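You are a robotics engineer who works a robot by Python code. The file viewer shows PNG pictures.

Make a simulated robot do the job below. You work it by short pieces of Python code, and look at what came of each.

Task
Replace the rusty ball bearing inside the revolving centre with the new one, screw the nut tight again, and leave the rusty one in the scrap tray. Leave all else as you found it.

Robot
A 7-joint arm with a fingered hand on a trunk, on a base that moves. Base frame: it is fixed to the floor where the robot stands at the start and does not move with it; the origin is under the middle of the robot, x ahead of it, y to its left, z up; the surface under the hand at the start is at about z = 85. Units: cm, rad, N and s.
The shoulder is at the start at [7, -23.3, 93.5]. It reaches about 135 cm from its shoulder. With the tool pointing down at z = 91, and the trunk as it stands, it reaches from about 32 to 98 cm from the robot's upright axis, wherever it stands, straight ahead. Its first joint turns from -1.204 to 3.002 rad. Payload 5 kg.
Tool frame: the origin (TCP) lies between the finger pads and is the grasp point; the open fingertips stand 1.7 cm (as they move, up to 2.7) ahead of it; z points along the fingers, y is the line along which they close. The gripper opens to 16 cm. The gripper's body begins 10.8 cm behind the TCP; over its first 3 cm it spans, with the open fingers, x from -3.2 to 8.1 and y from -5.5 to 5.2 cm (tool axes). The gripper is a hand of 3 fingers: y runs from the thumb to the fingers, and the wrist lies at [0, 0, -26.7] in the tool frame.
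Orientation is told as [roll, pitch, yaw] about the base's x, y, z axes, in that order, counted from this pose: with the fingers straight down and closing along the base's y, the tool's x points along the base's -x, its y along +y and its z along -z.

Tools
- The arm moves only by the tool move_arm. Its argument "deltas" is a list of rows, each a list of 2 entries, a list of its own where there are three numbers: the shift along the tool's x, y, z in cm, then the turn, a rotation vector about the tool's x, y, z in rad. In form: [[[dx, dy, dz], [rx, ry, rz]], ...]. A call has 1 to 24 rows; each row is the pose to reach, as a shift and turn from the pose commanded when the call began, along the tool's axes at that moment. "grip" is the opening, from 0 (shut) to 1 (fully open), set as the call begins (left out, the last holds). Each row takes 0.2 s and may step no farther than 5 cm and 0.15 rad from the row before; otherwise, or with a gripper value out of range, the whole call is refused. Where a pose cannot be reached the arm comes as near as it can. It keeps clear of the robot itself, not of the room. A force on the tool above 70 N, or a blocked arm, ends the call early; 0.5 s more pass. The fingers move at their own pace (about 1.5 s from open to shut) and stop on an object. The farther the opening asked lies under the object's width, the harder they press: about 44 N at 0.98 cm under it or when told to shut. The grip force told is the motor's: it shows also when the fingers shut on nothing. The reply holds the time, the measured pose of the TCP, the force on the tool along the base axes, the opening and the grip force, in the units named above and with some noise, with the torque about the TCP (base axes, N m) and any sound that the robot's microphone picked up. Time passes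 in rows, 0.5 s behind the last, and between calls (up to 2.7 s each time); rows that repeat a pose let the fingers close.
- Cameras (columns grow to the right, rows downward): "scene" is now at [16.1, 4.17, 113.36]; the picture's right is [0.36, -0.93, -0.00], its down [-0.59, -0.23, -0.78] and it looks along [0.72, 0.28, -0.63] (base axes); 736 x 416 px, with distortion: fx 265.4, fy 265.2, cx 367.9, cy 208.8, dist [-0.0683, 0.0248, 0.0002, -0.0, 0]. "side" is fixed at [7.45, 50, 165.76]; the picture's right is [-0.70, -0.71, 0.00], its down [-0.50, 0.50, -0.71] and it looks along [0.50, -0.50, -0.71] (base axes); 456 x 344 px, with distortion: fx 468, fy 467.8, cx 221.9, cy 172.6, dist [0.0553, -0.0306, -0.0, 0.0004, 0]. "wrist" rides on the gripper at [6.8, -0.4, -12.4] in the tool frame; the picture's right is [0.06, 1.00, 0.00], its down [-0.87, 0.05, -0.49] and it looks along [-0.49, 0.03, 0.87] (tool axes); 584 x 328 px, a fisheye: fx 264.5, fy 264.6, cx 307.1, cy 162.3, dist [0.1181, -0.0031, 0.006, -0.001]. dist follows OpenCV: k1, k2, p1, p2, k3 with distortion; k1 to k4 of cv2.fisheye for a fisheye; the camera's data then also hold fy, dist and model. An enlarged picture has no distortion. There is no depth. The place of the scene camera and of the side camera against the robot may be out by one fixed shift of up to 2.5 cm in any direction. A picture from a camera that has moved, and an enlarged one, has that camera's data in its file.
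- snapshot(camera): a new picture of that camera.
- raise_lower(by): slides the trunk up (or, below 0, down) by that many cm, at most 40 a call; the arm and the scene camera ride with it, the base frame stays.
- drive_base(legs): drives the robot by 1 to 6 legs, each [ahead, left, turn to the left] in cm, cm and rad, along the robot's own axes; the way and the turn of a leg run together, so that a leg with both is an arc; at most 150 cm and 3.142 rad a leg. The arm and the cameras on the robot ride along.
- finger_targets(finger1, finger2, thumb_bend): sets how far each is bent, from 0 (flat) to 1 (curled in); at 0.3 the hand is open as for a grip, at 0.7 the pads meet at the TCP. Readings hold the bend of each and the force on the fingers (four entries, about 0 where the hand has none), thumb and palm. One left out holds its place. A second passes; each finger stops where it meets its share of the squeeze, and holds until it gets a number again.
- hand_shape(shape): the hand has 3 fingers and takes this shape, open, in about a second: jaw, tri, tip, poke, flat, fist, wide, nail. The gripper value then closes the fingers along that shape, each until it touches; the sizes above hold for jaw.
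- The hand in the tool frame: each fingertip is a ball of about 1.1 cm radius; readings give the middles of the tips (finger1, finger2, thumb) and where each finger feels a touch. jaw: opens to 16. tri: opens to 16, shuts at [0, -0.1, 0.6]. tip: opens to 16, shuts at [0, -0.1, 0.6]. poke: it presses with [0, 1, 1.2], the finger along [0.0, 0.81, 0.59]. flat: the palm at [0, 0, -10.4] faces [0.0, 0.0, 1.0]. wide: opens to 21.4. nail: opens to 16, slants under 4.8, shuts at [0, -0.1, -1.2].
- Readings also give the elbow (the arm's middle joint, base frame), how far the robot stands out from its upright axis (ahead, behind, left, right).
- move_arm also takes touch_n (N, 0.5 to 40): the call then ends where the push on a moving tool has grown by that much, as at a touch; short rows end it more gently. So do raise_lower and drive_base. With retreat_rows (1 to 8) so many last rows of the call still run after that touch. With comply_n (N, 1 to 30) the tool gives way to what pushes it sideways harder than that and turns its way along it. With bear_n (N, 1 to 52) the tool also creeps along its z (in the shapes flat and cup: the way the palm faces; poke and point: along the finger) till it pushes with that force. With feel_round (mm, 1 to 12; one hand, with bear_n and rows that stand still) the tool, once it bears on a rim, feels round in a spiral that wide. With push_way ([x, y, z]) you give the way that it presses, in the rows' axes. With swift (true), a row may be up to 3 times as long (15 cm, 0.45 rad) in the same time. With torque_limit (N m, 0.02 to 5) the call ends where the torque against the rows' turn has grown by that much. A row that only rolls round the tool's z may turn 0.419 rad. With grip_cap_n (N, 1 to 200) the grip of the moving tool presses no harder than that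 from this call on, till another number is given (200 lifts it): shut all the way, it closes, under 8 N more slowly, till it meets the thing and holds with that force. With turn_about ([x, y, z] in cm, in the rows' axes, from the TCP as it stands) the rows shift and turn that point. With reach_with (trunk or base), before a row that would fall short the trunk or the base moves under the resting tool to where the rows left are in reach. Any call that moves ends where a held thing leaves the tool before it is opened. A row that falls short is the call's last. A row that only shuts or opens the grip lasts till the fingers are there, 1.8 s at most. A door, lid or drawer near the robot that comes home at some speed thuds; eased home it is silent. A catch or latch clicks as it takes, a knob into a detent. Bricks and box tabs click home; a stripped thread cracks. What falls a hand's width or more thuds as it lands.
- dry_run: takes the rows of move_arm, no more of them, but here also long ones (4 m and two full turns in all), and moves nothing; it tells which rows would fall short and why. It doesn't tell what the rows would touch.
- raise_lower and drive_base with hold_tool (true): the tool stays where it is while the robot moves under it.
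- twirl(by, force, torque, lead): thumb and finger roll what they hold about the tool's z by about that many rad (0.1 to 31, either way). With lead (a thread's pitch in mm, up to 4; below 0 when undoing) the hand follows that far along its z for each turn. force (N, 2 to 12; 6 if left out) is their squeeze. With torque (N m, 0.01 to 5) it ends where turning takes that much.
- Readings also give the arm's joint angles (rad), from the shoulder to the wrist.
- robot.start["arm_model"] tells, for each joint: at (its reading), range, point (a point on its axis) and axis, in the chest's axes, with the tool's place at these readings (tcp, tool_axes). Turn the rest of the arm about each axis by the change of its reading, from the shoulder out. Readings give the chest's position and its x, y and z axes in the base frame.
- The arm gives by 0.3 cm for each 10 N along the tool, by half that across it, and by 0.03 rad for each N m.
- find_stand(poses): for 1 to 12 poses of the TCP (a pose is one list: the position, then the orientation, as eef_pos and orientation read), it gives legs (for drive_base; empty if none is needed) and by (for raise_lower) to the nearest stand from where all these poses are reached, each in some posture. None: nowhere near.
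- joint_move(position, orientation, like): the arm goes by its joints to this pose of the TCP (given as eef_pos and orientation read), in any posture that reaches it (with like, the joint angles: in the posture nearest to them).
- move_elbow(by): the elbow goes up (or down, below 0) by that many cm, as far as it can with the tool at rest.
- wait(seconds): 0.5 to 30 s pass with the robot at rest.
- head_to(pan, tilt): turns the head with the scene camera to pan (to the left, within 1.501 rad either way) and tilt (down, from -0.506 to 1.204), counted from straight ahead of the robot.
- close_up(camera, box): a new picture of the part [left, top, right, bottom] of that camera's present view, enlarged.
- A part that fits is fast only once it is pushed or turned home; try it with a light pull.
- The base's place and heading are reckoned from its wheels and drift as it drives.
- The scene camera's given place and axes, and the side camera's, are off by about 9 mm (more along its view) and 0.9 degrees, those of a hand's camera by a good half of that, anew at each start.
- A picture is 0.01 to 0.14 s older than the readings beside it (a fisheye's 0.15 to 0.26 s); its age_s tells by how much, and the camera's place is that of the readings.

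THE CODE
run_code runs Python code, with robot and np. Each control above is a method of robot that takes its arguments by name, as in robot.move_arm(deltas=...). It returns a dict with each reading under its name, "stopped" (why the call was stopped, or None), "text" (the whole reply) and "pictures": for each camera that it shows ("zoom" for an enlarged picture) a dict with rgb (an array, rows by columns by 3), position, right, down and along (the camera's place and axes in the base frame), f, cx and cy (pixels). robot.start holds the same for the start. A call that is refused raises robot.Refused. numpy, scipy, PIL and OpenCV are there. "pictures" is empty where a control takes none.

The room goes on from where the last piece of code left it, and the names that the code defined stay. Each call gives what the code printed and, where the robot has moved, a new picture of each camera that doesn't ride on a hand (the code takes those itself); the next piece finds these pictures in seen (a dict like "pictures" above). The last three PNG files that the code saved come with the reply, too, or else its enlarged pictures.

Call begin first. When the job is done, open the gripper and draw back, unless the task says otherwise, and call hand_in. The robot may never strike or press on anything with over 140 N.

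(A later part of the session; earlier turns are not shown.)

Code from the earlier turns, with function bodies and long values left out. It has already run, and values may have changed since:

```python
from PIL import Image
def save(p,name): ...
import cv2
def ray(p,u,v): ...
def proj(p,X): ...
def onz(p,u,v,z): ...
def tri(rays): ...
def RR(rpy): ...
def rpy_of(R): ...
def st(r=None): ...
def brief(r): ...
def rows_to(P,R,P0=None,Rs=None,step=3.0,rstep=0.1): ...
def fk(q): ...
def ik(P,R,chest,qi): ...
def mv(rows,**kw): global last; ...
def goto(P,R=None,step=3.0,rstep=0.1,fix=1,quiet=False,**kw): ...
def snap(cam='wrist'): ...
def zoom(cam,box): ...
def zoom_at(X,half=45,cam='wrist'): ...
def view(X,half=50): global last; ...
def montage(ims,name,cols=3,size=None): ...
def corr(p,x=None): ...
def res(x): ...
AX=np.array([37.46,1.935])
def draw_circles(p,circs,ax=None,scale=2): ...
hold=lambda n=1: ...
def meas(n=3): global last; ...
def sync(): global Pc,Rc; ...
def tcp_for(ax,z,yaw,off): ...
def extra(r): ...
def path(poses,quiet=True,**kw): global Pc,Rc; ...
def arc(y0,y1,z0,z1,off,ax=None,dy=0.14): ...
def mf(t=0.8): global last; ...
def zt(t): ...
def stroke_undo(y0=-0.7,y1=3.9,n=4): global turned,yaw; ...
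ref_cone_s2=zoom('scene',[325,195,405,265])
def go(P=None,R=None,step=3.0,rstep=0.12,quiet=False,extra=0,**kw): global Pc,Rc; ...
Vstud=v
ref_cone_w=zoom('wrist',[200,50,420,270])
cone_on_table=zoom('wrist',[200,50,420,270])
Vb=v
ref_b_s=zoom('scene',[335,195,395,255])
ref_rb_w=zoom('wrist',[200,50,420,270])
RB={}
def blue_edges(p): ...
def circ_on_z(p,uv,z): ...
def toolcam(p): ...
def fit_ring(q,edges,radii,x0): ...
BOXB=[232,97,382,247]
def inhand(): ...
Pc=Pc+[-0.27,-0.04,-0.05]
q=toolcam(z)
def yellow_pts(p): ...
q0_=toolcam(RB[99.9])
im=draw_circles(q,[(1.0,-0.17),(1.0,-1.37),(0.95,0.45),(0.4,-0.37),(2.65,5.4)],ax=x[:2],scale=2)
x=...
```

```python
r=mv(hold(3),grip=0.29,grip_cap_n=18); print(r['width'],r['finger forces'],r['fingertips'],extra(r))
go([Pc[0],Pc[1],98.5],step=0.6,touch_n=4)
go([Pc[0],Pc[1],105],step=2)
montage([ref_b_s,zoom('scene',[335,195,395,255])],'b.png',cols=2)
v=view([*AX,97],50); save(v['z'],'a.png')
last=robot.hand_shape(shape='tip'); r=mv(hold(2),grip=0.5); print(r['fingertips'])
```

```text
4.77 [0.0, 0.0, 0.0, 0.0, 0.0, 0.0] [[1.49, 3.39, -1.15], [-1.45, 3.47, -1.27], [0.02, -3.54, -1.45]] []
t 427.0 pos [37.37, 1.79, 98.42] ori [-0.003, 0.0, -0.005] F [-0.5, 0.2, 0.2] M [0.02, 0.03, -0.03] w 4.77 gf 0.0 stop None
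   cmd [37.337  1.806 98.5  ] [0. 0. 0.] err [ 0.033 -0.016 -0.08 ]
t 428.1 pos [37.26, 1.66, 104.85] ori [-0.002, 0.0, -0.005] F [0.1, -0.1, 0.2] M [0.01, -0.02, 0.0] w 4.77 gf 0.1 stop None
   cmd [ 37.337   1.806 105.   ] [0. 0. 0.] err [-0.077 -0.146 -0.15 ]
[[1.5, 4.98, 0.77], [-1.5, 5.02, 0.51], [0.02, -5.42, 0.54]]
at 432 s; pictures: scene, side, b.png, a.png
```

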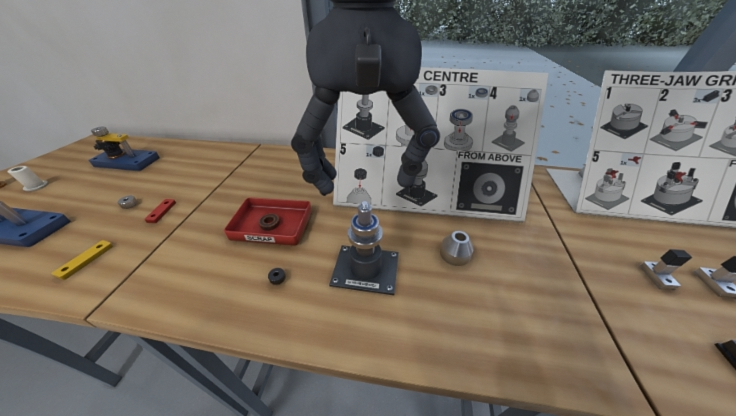

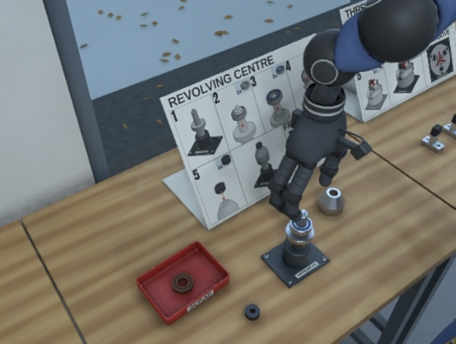

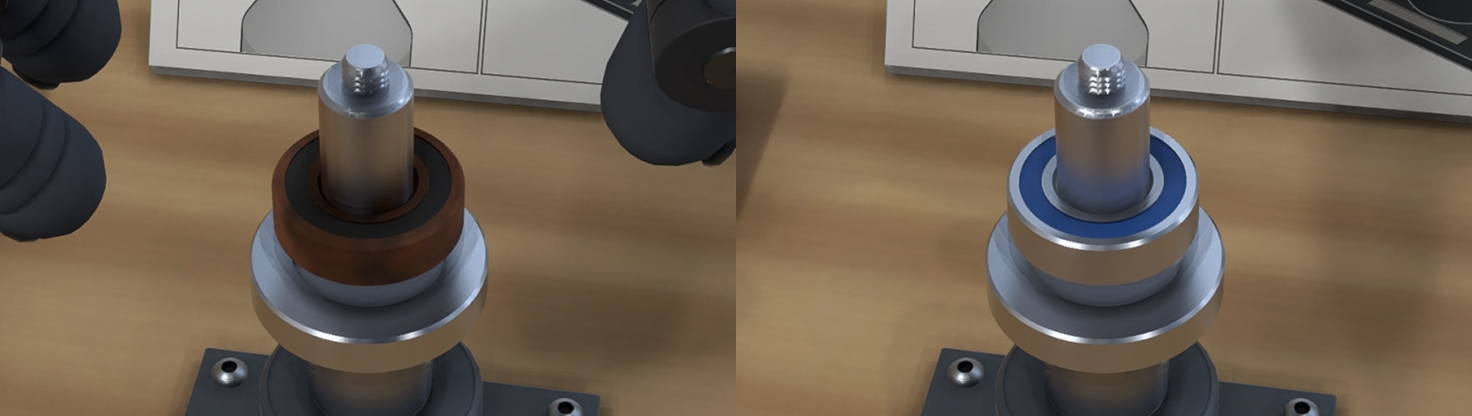

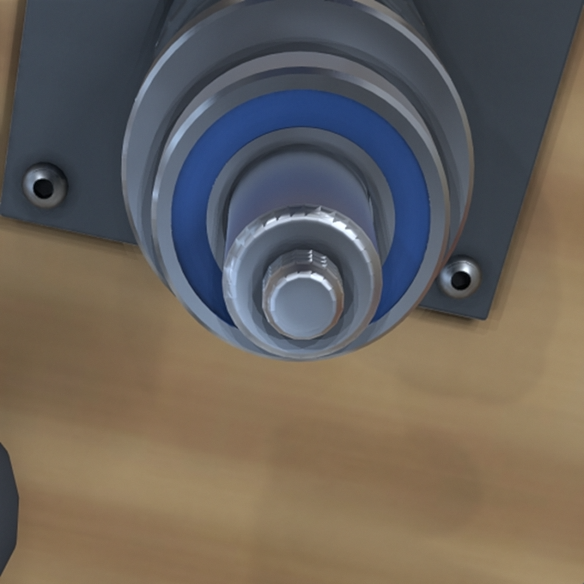

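```python
go([41.1,-14.97,105],step=2.5); go([41.1,-14.97,93],step=2.5)
go([41.1,-14.97,87.1],step=0.7,touch_n=5)
z=zoom('wrist',[200,50,420,270]); montage([cone_on_table,z],'a.png',cols=2)
```

```text
t 433.6 pos [41.16, -14.87, 104.86] ori [0.004, 0.001, -0.001] F [0.0, -0.7, 0.4] M [-0.02, -0.05, -0.02] w 8.0 gf 0.0 stop None
   cmd [ 41.1  -14.97 105.  ] [0. 0. 0.] err [ 0.06  0.1  -0.14]
t 435.0 pos [41.07, -14.93, 92.76] ori [0.0, 0.004, -0.004] F [0.7, -0.1, -0.2] M [-0.01, -0.01, -0.01] w 8.0 gf 0.0 stop None
   cmd [ 41.1  -14.97  93.  ] [0. 0. 0.] err [-0.03  0.04 -0.24]
t 437.8 pos [41.2, -14.98, 86.93] ori [0.0, 0.004, -0.004] F [0.3, -1.4, 0.0] M [0.02, -0.01, -0.01] w 8.0 gf 0.2 stop None
   cmd [ 41.1  -14.97  87.1 ] [0. 0. 0.] err [ 0.1  -0.01 -0.17]
at 438 s; pictures: scene, side, a.png
```

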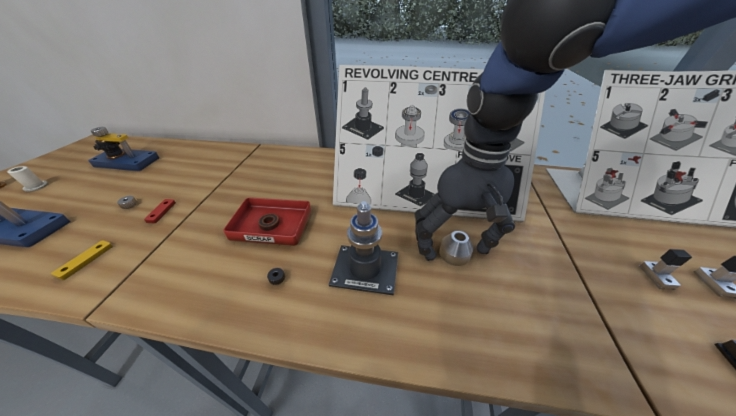

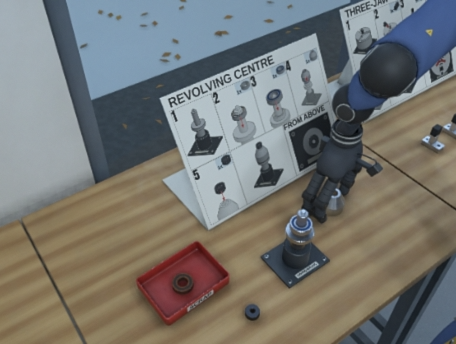

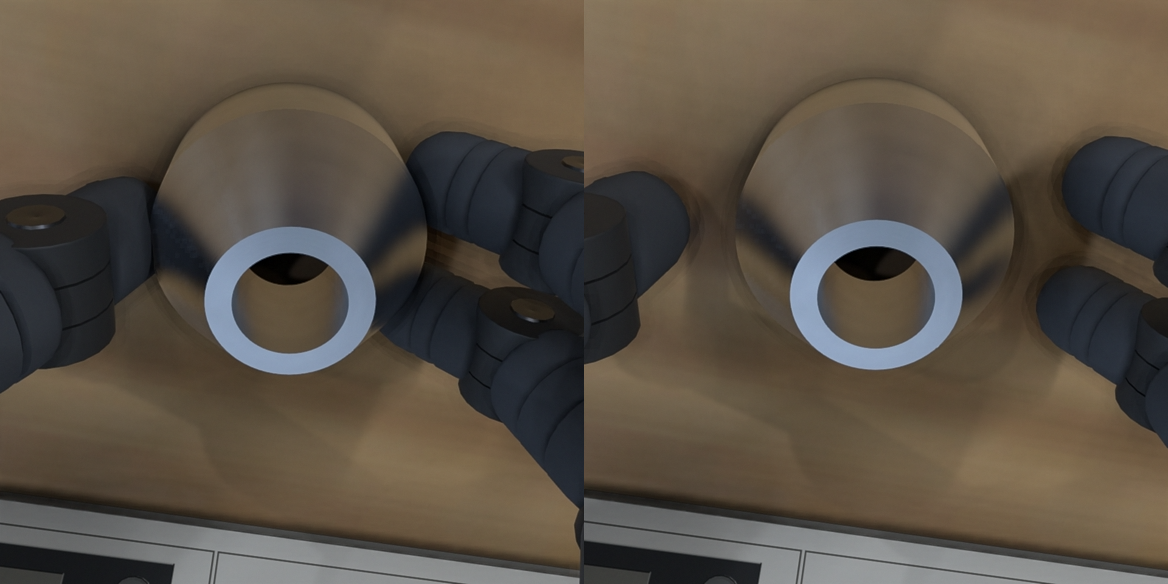

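```python
go(Pc+[-0.13,0.02,0.03],quiet=True)
r=mv(hold(4),grip=0.0,grip_cap_n=18); print(mf(),last['finger forces'],last['fingertips'],last.get('touch'),last['width'])
go(Pc+[0,0,2],step=0.5); print(mf())
z=zoom('wrist',[200,50,420,270]); montage([cone_on_table,z],'a.png',cols=2)
def top_ring(p):
    im=cv2.GaussianBlur(p['rgb'].astype(np.float32),(0,0),0.8)
    m=((im[...,2]>150)&(im[...,2]-im[...,0]>25)).astype(np.uint8)
    m=cv2.morphologyEx(m,cv2.MORPH_OPEN,np.ones((3,3),np.uint8))
    cs,h=cv2.findContours(m,cv2.RETR_CCOMP,cv2.CHAIN_APPROX_NONE)
    cs=sorted(cs,key=cv2.contourArea,reverse=True)
    return [c[:,0].astype(float) for c in cs[:2]]
for pp in (cone_on_table,z):
    q=toolcam(pp); e=top_ring(pp); print([circ_on_z(q,c[::2],-2.75) for c in e]); print(fit_ring(q,e,[1.47,1.0],[0,0,-2.8,0,0]))
```

```text
[ 0.18 -0.73 -0.04] [9.1, 7.9, 0.1, 0.0, 18.0, 0.0] [[1.54, 3.35, 0.66], [-1.52, 3.17, 0.56], [0.0, -3.59, 0.5]] [[1.21, 2.73, 0.56], [-1.2, 2.5, 0.61], [0.01, -2.67, 0.56]] 4.68
t 442.4 pos [41.05, -15.0, 89.03] ori [0.002, 0.004, -0.004] F [1.0, -0.6, -3.9] M [-0.03, -0.03, 0.02] w 4.68 gf 17.7 stop None
   cmd [ 40.97 -14.95  89.13] [0. 0. 0.] err [ 0.08 -0.05 -0.1 ]
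[ 0.35  0.14 -4.61]
[(array([0.228, 0.006]), np.float64(1.2816618955970818), np.float64(0.1983761103270288)), (array([0.563, 0.518]), np.float64(0.8787309685928811), np.float64(2.830524433501838e-16))]
(array([ 0.079,  0.01 , -2.583,  0.077,  0.008]), np.float64(0.10152402952193795))
[(array([0.195, 0.085]), np.float64(1.4611563772363378), np.float64(0.006175373095437821)), (array([0.203, 0.093]), np.float64(1.0368135474022686), np.float64(0.008283315742161592))]
(array([ 0.19 ,  0.086, -2.742,  0.003, -0.004]), np.float64(0.01250609498603783))
at 443 s; pictures: scene, side, a.png
```

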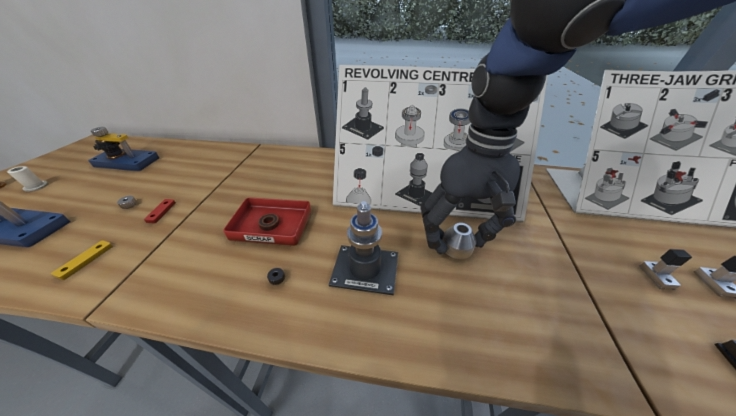

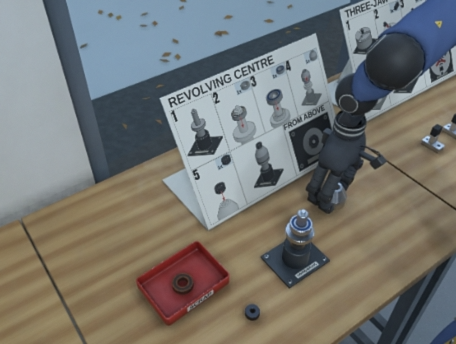

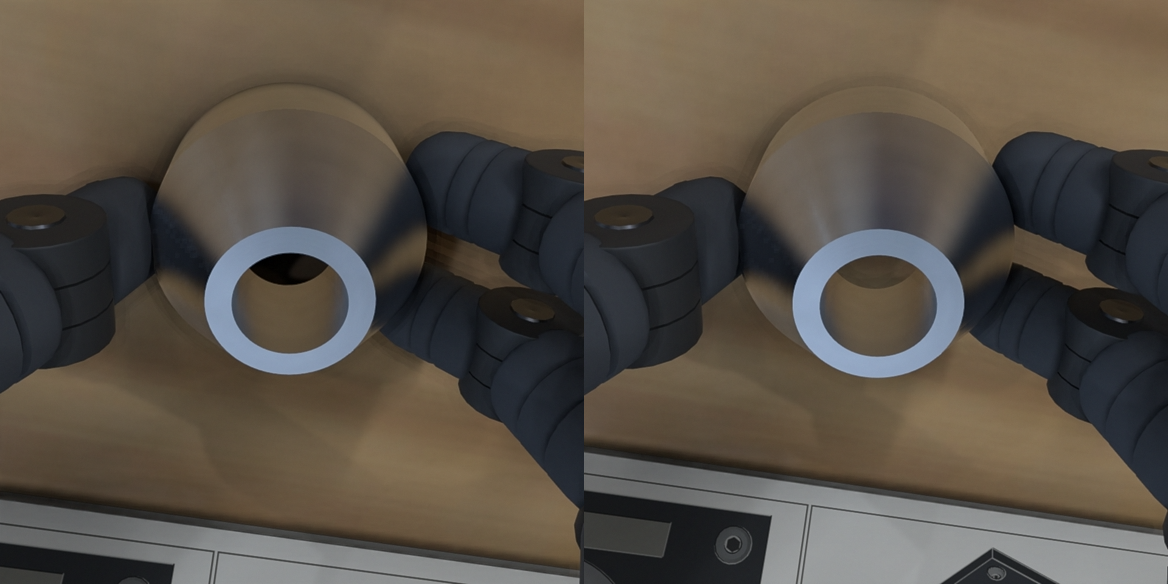

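```python
go([Pc[0],Pc[1],106],step=2,quiet=True); go([37.54,1.8,106],step=2); E=[st()[0]-Pc]
go([37.54,1.8,103.5],step=1,touch_n=4); E.append(st()[0]-Pc)
a=zoom('scene',[325,165,405,255])
go([37.54,1.8,101.5],step=0.5,touch_n=4); E.append(st()[0]-Pc)
go([37.54,1.8,100.4],step=0.3,touch_n=3); E.append(st()[0]-Pc); print(np.array(E),mf())
z=zoom('wrist',[200,50,420,270]); montage([RB[100.6],z],'a.png',cols=2)
montage([a,zoom('scene',[325,165,405,255])],'b.png',cols=2)
```

```text
t 447.8 pos [37.51, 1.96, 105.74] ori [-0.001, 0.003, -0.004] F [-0.2, -0.8, -4.7] M [0.03, 0.01, -0.01] w 4.65 gf 18.1 stop None
   cmd [ 37.54   1.8  106.  ] [0. 0. 0.] err [-0.03  0.16 -0.26]
t 449.2 pos [37.61, 1.94, 103.34] ori [0.0, 0.003, -0.004] F [0.7, 0.2, -3.9] M [0.0, 0.02, 0.03] w 4.65 gf 18.4 stop None
   cmd [ 37.54   1.8  103.5 ] [0. 0. 0.] err [ 0.07  0.14 -0.16]
t 450.4 pos [37.64, 1.91, 101.45] ori [0.0, 0.004, -0.004] F [0.1, -0.5, -3.9] M [0.0, 0.0, -0.03] w 4.65 gf 17.9 stop None
   cmd [ 37.54   1.8  101.5 ] [0. 0. 0.] err [ 0.1   0.11 -0.05]
t 451.7 pos [37.64, 1.91, 100.26] ori [0.0, 0.004, -0.002] F [-0.2, 0.0, -3.9] M [0.0, -0.01, -0.02] w 4.65 gf 18.3 stop None
   cmd [ 37.54   1.8  100.4 ] [0. 0. 0.] err [ 0.1   0.11 -0.14]
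[[-0.03  0.16 -0.26]
 [ 0.07  0.14 -0.16]
 [ 0.1   0.11 -0.05]
 [ 0.1   0.11 -0.14]] [-0.37 -0.33 -4.07]
at 452 s; pictures: scene, side, a.png, b.png
```

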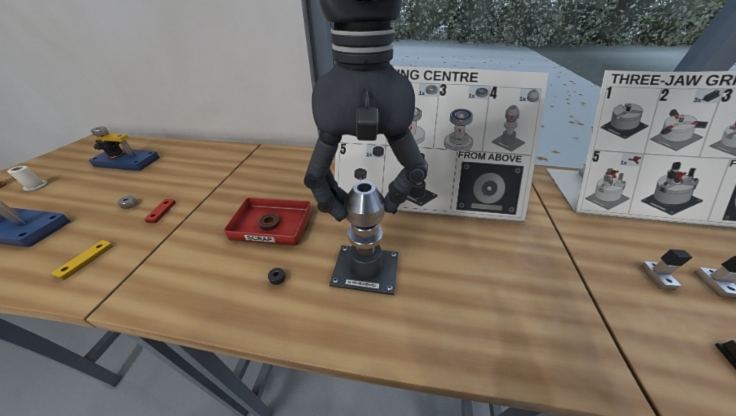

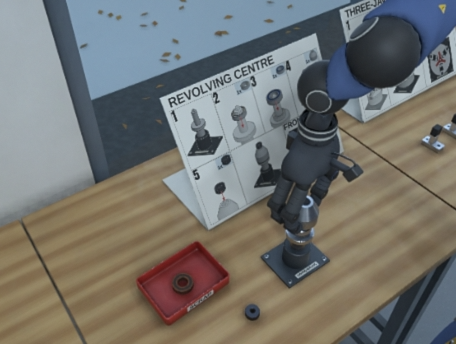

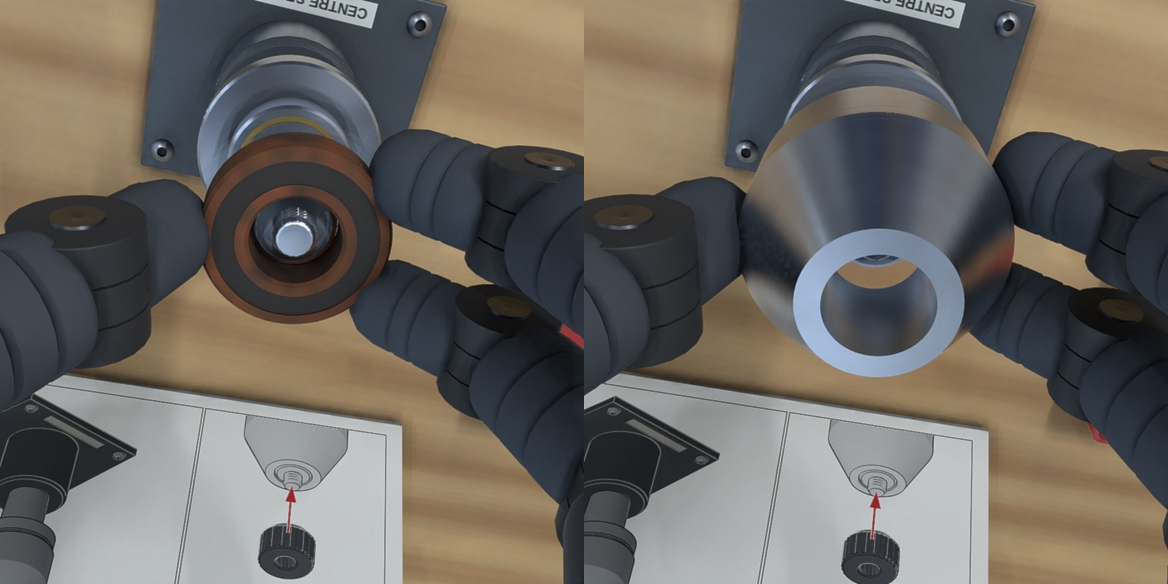

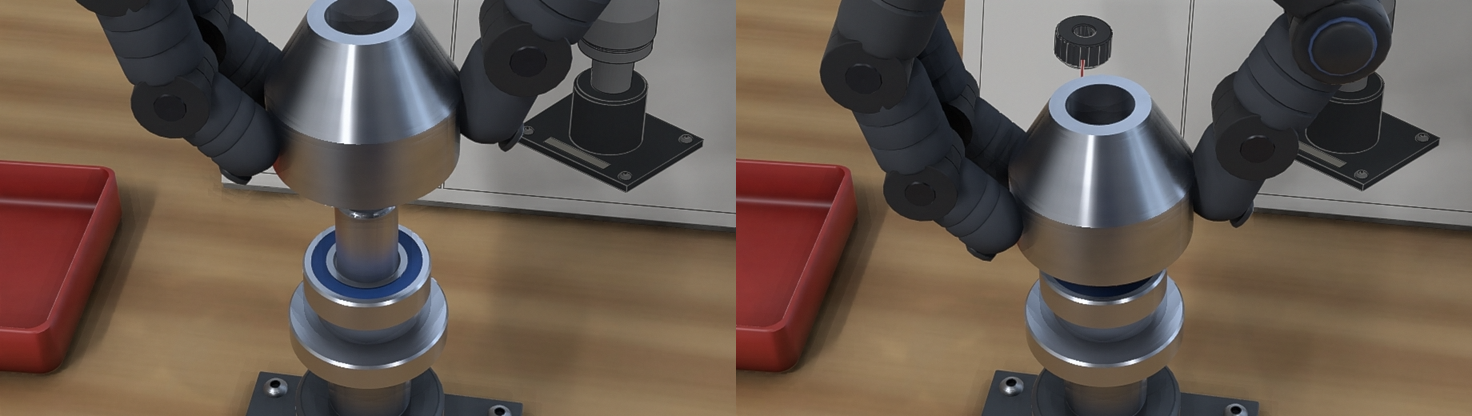

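```python
go(Pc+[-0.03,-0.04,0],quiet=True)
for i in range(16):
    zt_=max(Pc[2]-0.4,96.4)
    r=go([Pc[0],Pc[1],zt_],step=0.15,touch_n=4,quiet=True); f=mf(0.6); print(Pc,st()[0],f,last['moment'],r['stopped'] and r['stopped'][:40])
    if f[2]>-1.5 or Pc[2]<96.5 or (r['stopped'] and Pc[2]<97.2): break
    if np.linalg.norm(f[:2])>0.8: go(Pc+np.r_[np.clip(f[:2]*0.02,-.06,.06),0],quiet=True)
z=zoom('wrist',[200,50,420,270]); montage([ref_cone_w,z],'a.png',cols=2)
montage([ref_cone_s2,zoom('scene',[325,195,405,265])],'b.png',cols=2)
```

```text
[ 37.51   1.76 100.  ] [37.63  1.75 99.9 ] [ 0.02 -0.03 -4.37] [0.02, 0.02, 0.0] None
[37.51  1.76 99.6 ] [37.53  1.65 99.41] [-0.01 -0.12 -4.16] [0.02, -0.03, 0.01] None
[37.51  1.76 99.21] [37.59  1.77 99.21] [ 0.46  0.93 -4.3 ] [-0.01, 0.0, -0.01] stopped in row 3: the force on the tool 
[37.519  1.779 98.81 ] [37.59  1.76 98.94] [-0.37  2.79 -3.7 ] [0.04, 0.0, -0.04] None
[37.512  1.834 98.41 ] [37.58  1.75 98.42] [ 0.   -0.3  -4.36] [-0.01, 0.0, -0.02] None
[37.512  1.834 98.01 ] [37.61  1.79 98.22] [ 0.    0.4  -4.22] [0.01, -0.03, 0.0] None
[37.512  1.834 97.61 ] [37.61  1.83 97.75] [ 0.13 -0.25 -4.15] [-0.02, 0.0, 0.02] None
[37.512  1.834 97.21 ] [37.56  1.82 97.46] [ 0.76 -0.24 -4.01] [0.02, 0.06, 0.01] None
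[37.512  1.834 96.81 ] [37.61  1.92 97.05] [ 0.67  0.21 -4.11] [0.02, -0.02, -0.02] None
[37.512  1.834 97.07 ] [37.61  1.97 97.07] [ 0.53 -0.36 -3.98] [0.01, 0.0, -0.01] stopped in row 2: the force on the tool
at 469 s; pictures: scene, side, a.png, b.png
```

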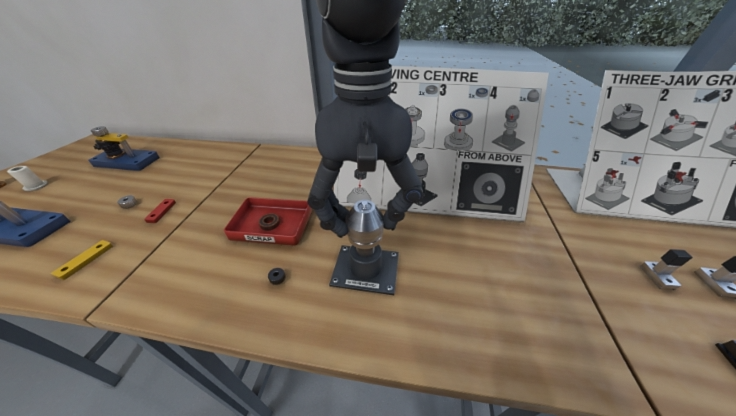

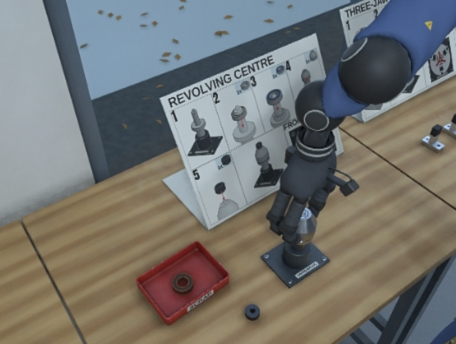

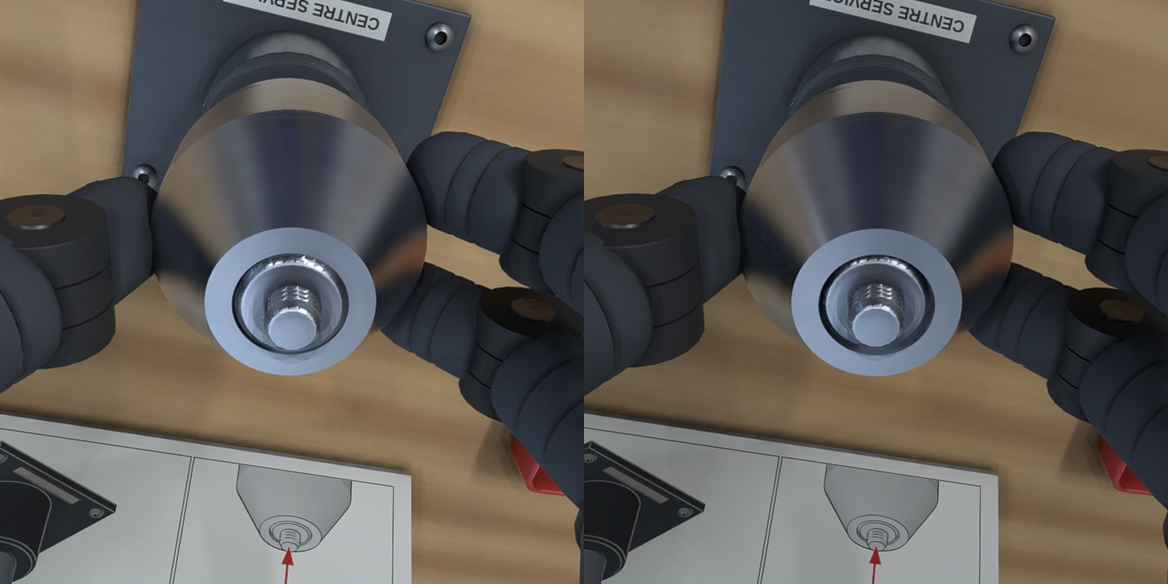

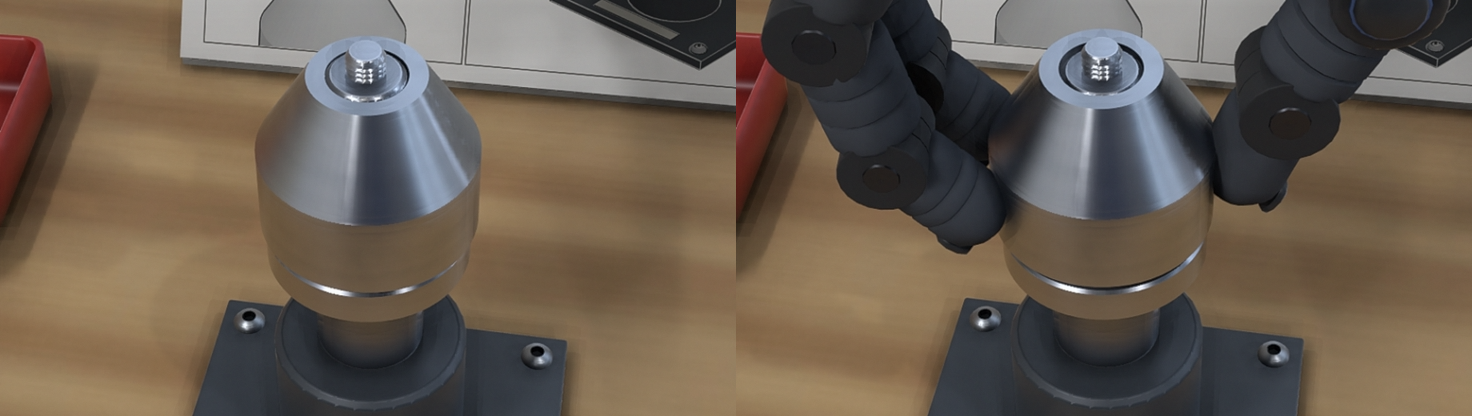

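```python
for i in range(8):
    r=go(Pc-[0,0,0.1],quiet=True); f=mf(0.6); print(Pc,st()[0],f)
    if f[2]>1.5: break
go(Pc+[0,0,0.08],quiet=True)
r=mv(hold(3),grip=0.5); print(r['finger forces'],extra(r))
z=zoom('wrist',[200,50,420,270]); montage([ref_cone_w,z],'a.png',cols=2)
go([Pc[0],Pc[1],105],step=1.5)
montage([ref_cone_s2,zoom('scene',[325,195,405,265])],'b.png',cols=2)
```

```text
[37.512  1.834 96.97 ] [37.5   1.9  96.92] [ 2.69 -0.56 -3.61]
[37.512  1.834 96.87 ] [37.51  1.89 96.88] [ 0.8  -0.34 -1.77]
[37.512  1.834 96.77 ] [37.59  1.88 96.9 ] [ 0.26 -0.13  2.42]
[0.1, 0.0, 0.0, 0.0, 0.0, 0.0] []
t 476.4 pos [37.46, 1.78, 105.02] ori [0.002, 0.003, -0.002] F [-0.7, -0.5, 1.1] M [0.0, -0.04, -0.02] w 7.99 gf 0.1 stop None
   cmd [ 37.512   1.834 105.   ] [0. 0. 0.] err [-0.052 -0.054  0.02 ]
at 476 s; pictures: scene, side, a.png, b.png
```

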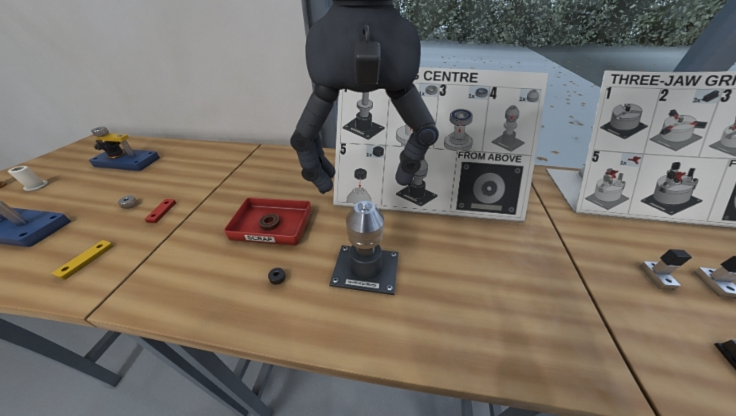

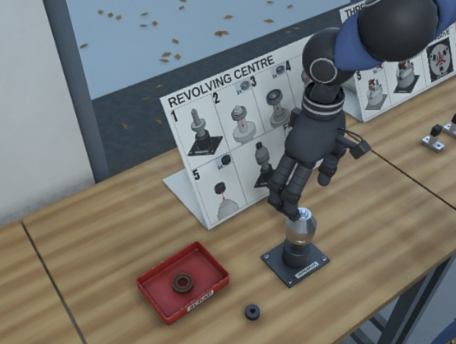

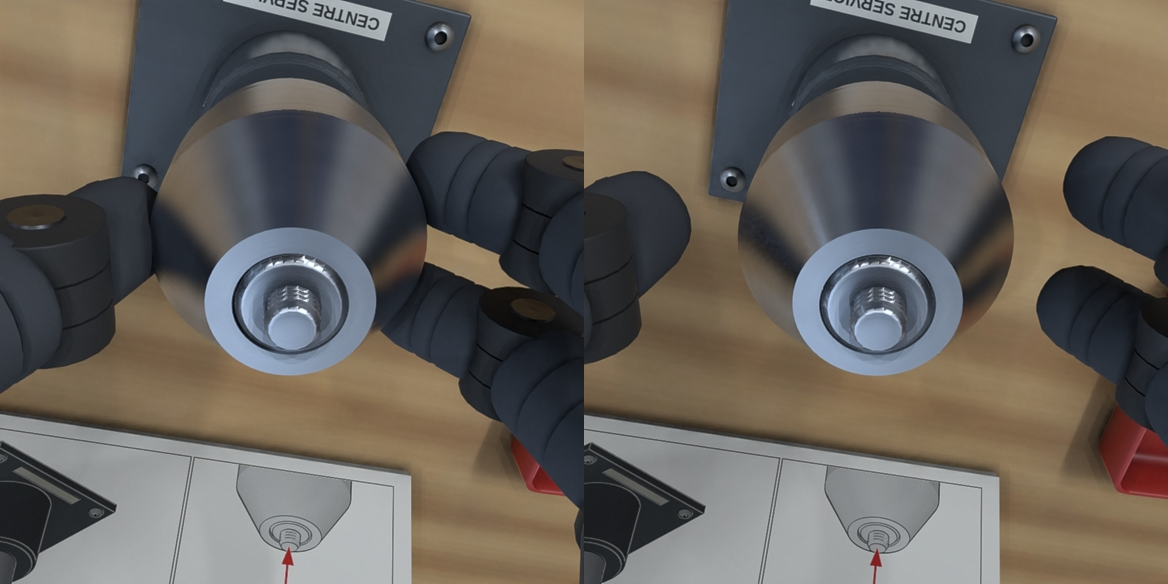

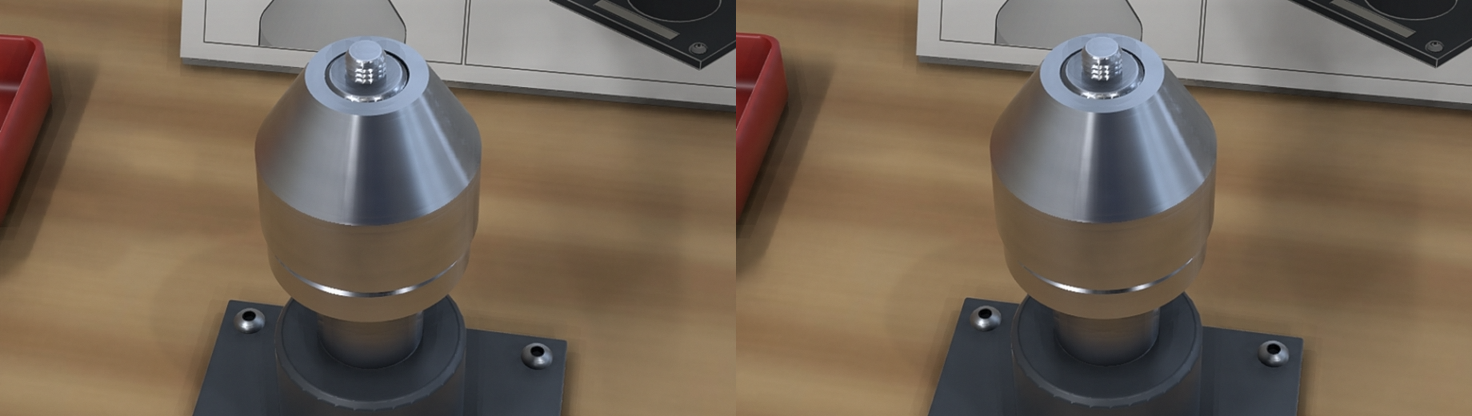

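```python
go([35.1,17.05,105],step=2.5,quiet=True); go([35.1,17.05,96],step=2.5,quiet=True)
last=robot.hand_shape(shape='nail'); r=mv(hold(2),grip=0.22); print(r['width'],r['fingertips'])
go([35.1,17.05,88],step=1.5,touch_n=5)
v=view([35.15,17.2,86.3],60); q=corr(v['z'])
Image.fromarray(draw_circles(q,[(1.35,86.3),(1.35,85.05),(0.5,86.3)],ax=[35.15,17.2])).save('a.png')
```

```text
3.62 [[1.55, 2.8, -1.19], [-1.52, 2.86, -1.18], [-0.02, -2.98, -1.32]]
t 487.0 pos [35.27, 17.01, 87.93] ori [0.0, 0.004, -0.004] F [0.7, 0.1, 0.4] M [0.0, 0.0, 0.02] w 3.57 gf 0.0 stop None
   cmd [35.1  17.05 88.  ] [0. 0. 0.] err [ 0.17 -0.04 -0.07]
at 488 s; pictures: scene, side, a.png
```

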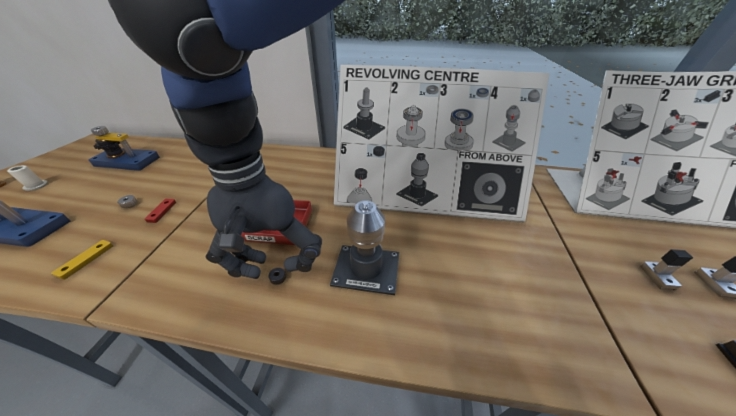

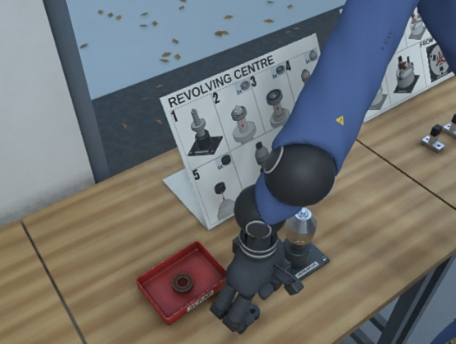

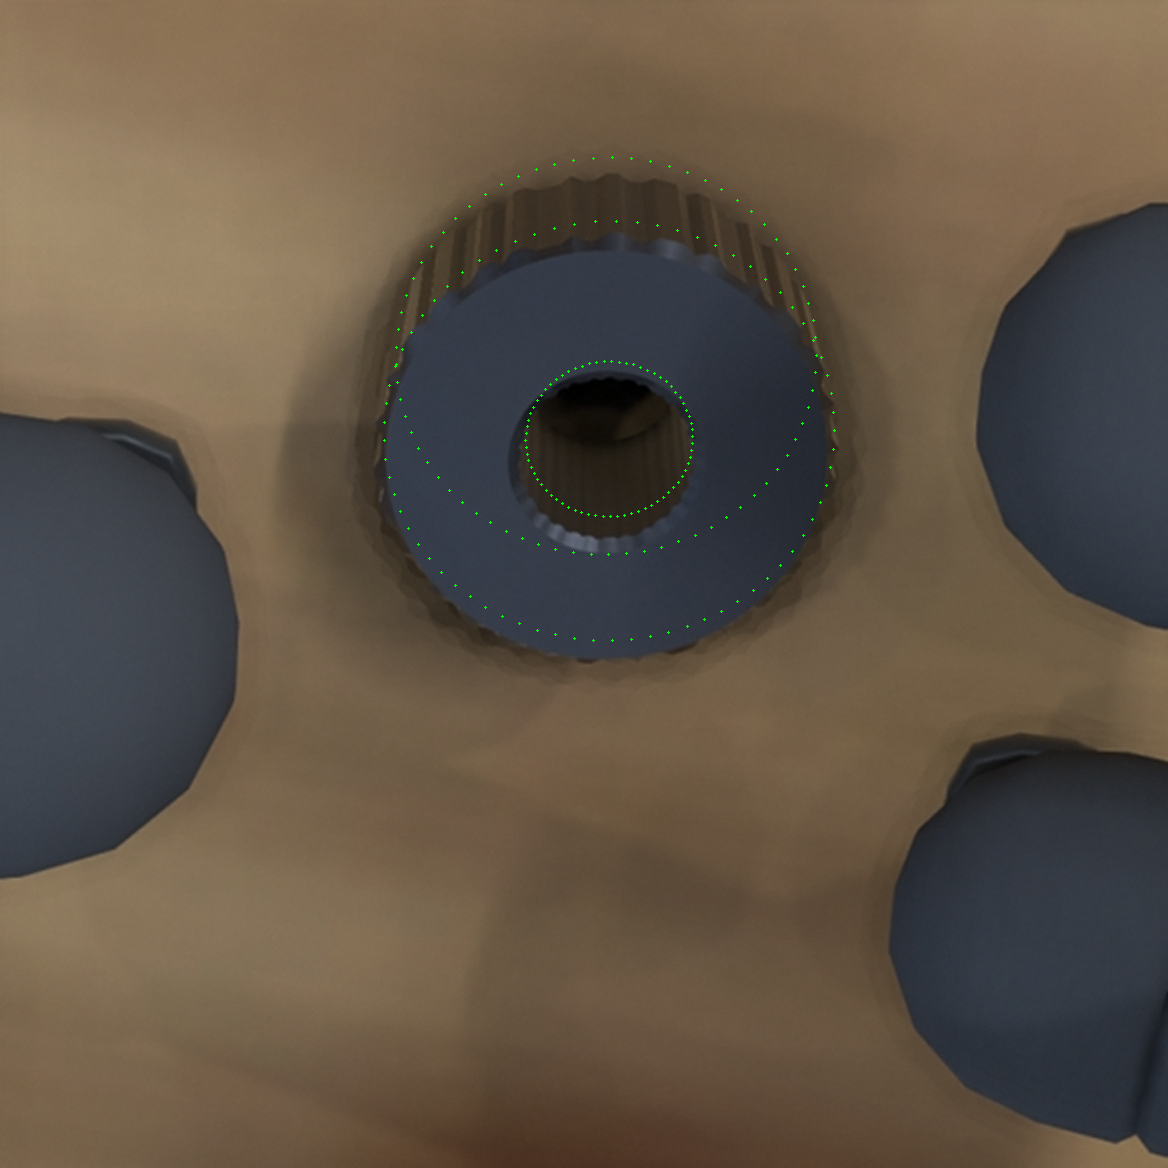

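```python
go([Pc[0],Pc[1],84.3],step=0.25,touch_n=3); print(mf(),last['finger forces'],last['fingertips'],last.get('touch'))
a=zoom('wrist',BOXB)
r=mv(hold(8),grip=0.0,grip_cap_n=6,bear_n=3); brief(r); print(r['finger forces'],r['fingertips'],r.get('touch'))
Pc[2]=st()[0][2]
r=mv(hold(3),grip=0.0,grip_cap_n=10); print(mf(),last['finger forces'],last['fingertips'],last.get('touch'))
b=zoom('wrist',BOXB)
go(Pc+[0,0,1.8],step=0.5); print(mf(),last['finger forces'],last['fingertips'],last.get('touch'))
c=zoom('wrist',BOXB); nut_in=c
montage([a,b,c],'a.png')
s=snap('scene');u,v_=proj(s,[35.2,17.2,87.5])[0]; save(zoom('scene',[u-30,v_-20,u+30,v_+20]),'b.png')
```

```text
t 490.9 pos [35.31, 17.23, 84.82] ori [0.002, 0.004, -0.004] F [0.4, 0.4, 1.3] M [-0.01, -0.01, -0.03] w 3.58 gf 0.1 stop stopped in row 14: the force on the tool changed by as much as was asked; the commanded pose now lies on the row's line, as far along as the tool got
   cmd [35.1  17.05 84.82] [0. 0. 0.] err [0.21 0.18 0.  ]
[-0.05  0.4  -0.03] [0.1, 0.0, 0.0, 0.0, 0.0, 0.0] [[1.55, 2.8, -1.19], [-1.52, 2.86, -1.18], [0.0, -2.88, -1.35]] None
t 495.1 pos [35.2, 17.06, 84.74] ori [0.002, 0.003, -0.004] F [1.1, -1.0, 3.1] M [0.02, -0.03, 0.01] w 1.81 gf 5.9 stop None
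[1.6, 3.9, 0.0, 0.0, 5.9, 0.0] [[1.53, 1.81, -1.17], [-1.55, 1.76, -1.22], [0.09, -2.12, -1.47]] [[0.79, 1.22, -1.16], [-1.23, 1.26, -0.9], [-0.04, -1.46, -1.09]]
[-0.04 -0.55  3.29] [3.5, 6.9, 0.0, 0.0, 10.2, 0.0] [[1.54, 1.64, -1.21], [-1.55, 1.76, -1.22], [0.09, -2.12, -1.47]] [[0.85, 1.25, -1.15], [-1.02, 1.18, -0.99], [-0.1, -1.45, -1.19]]
t 497.8 pos [35.24, 17.14, 86.54] ori [0.002, 0.003, -0.004] F [0.6, -0.6, 0.0] M [-0.02, 0.0, -0.01] w 1.66 gf 10.0 stop None
   cmd [35.1  17.05 86.54] [0. 0. 0.] err [0.14 0.09 0.  ]
[ 0.18  0.41 -0.47] [3.5, 6.0, 0.1, 0.0, 8.7, 0.0] [[1.54, 1.64, -1.21], [-1.55, 1.76, -1.22], [-0.05, -2.18, -1.3]] [[0.72, 1.17, -1.22], [-0.98, 1.14, -1.18], [-0.12, -1.18, -1.25]]
at 499 s; pictures: scene, side, a.png, b.png
```

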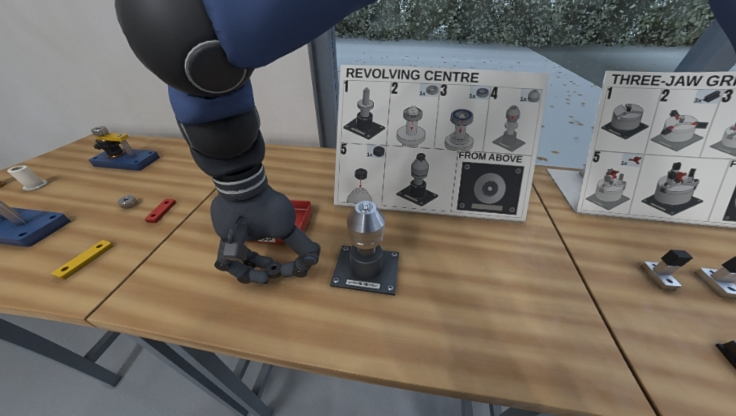

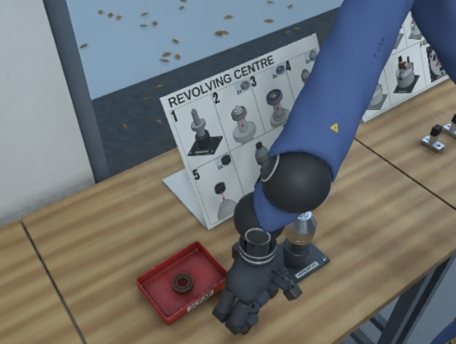

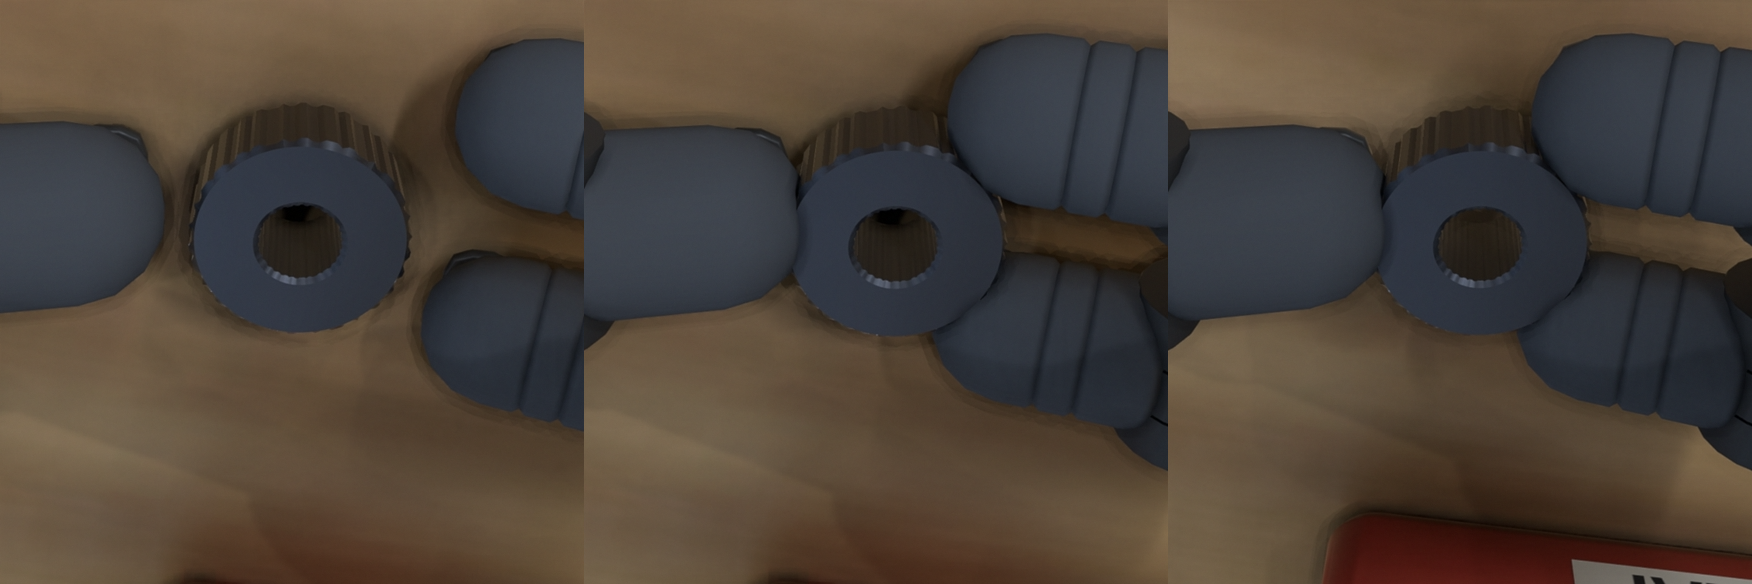

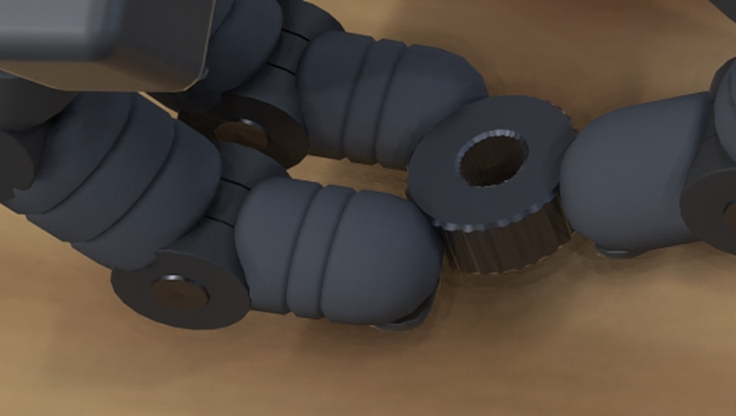

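```python
q=toolcam(nut_in)
for zz in [-1.4,-1.5,-1.6]: print(onz(q,311,247,zz), np.linalg.norm(onz(q,419,243,zz)-onz(q,311,247,zz)), onz(q,311,106,zz+1.3), onz(q,311,106,zz+1.2))
go([Pc[0],Pc[1],104],step=1.5,quiet=True); E=[st()[0]-Pc]
go([37.45,1.75,104],step=1.5); E.append(st()[0]-Pc)
a=zoom('wrist',[220,50,400,230])
go([37.45,1.75,101.2],step=0.7,touch_n=3); E.append(st()[0]-Pc); print(np.array(E))
b=zoom('wrist',[220,50,400,230]); montage([a,b],'a.png',cols=2)
save(zoom('scene',[335,180,395,240]),'b.png')
```

```text
[-0.298  0.187 -1.4  ] 1.3765663362174272 [ 1.103  0.098 -0.1  ] [ 1.141  0.093 -0.2  ]
[-0.241  0.18  -1.5  ] 1.364037008426266 [ 1.141  0.093 -0.2  ] [ 1.18   0.089 -0.3  ]
[-0.185  0.174 -1.6  ] 1.3515076806351043 [ 1.18   0.089 -0.3  ] [ 1.219  0.084 -0.4  ]
t 503.9 pos [37.6, 1.78, 104.01] ori [0.003, 0.0, -0.002] F [0.1, 0.2, -0.6] M [-0.02, 0.02, -0.01] w 1.61 gf 9.7 stop None
   cmd [ 37.45   1.75 104.  ] [0. 0. 0.] err [0.15 0.03 0.01]
t 505.4 pos [37.57, 1.79, 101.17] ori [0.0, 0.003, -0.004] F [0.1, 0.3, 0.7] M [-0.01, 0.02, 0.0] w 1.61 gf 10.7 stop None
   cmd [ 37.45   1.75 101.2 ] [0. 0. 0.] err [ 0.12  0.04 -0.03]
[[ 0.07 -0.06 -0.03]
 [ 0.15  0.03  0.01]
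 [ 0.12  0.04 -0.03]]
at 505 s; pictures: scene, side, a.png, b.png
```

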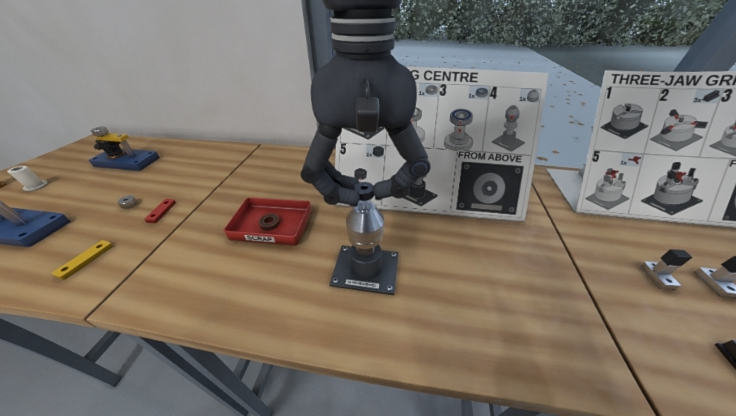

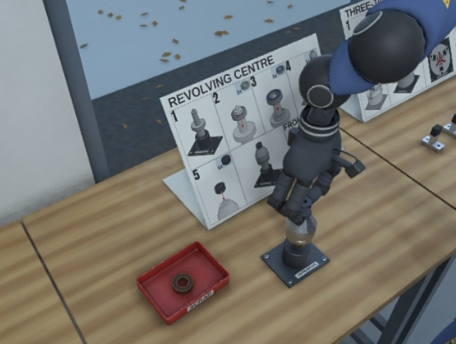

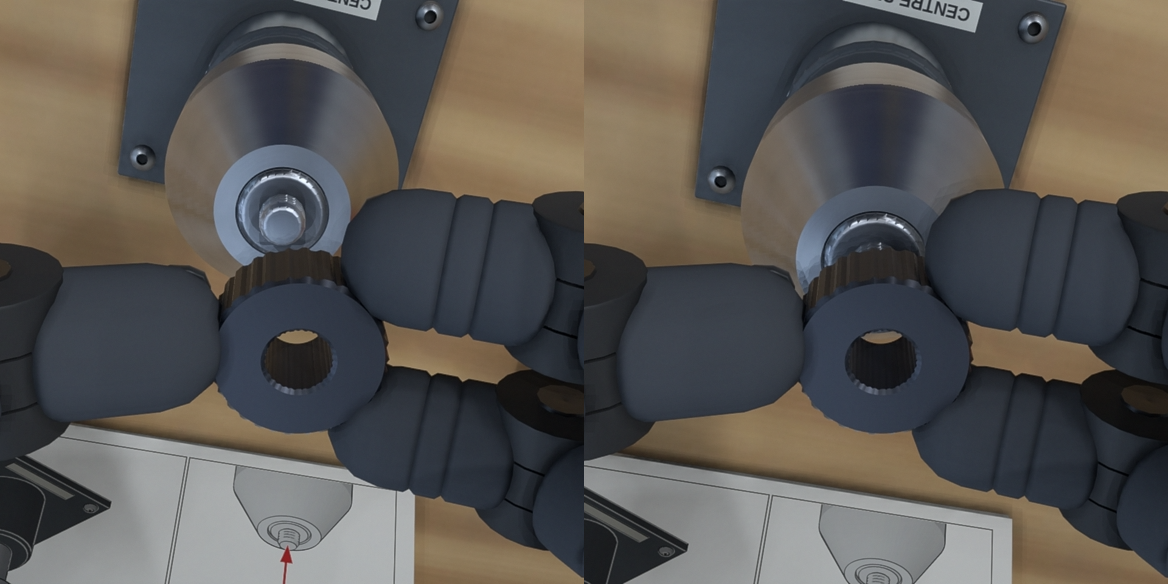

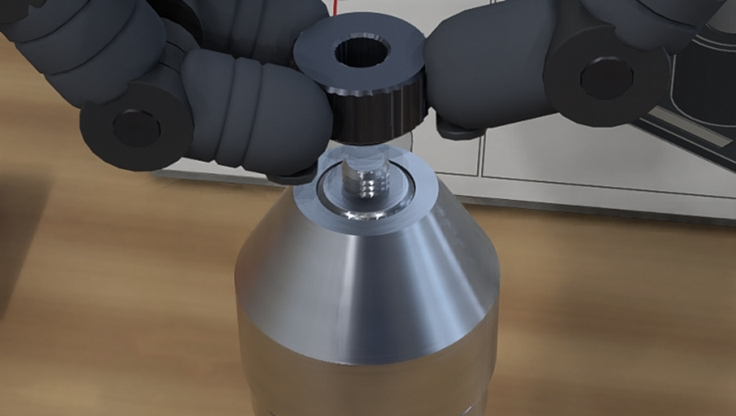

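```python
qa=toolcam(a)
for zs in [100.15,100.25,100.35]: print(zs,onz(qa,283,222,104.01-zs))
# stud track in the pictures taken while the old bearing was lifted straight up
for k,uv in [(96.9,(299,327)),(98.9,(295,276)),(99.9,(294,255)),(100.6,(294,239)),(101.4,(290,223))]:
    pp=ref_rb_w if k==96.9 else RB[k]
    print(k,[onz(toolcam(pp),*uv,k-zs)[:2] for zs in [100.1,100.25,100.4]])
qb=toolcam(b); print(onz(qb,297,361,-1.5))
```

```text
100.15 [ 0.119 -0.055  3.86 ]
100.25 [ 0.154 -0.058  3.76 ]
100.35 [ 0.19  -0.061  3.66 ]
96.9 [array([0.096, 0.179]), array([0.19 , 0.168]), array([0.285, 0.157])]
98.9 [array([0.003, 0.152]), array([0.082, 0.144]), array([0.161, 0.135])]
99.9 [array([-0.03,  0.15]), array([0.043, 0.142]), array([0.116, 0.134])]
100.6 [array([0.016, 0.157]), array([0.084, 0.15 ]), array([0.153, 0.142])]
101.4 [array([0.044, 0.076]), array([0.108, 0.069]), array([0.172, 0.063])]
[-0.218  0.176 -1.5  ]
at 505 s; pictures: none, as the robot has not moved
```

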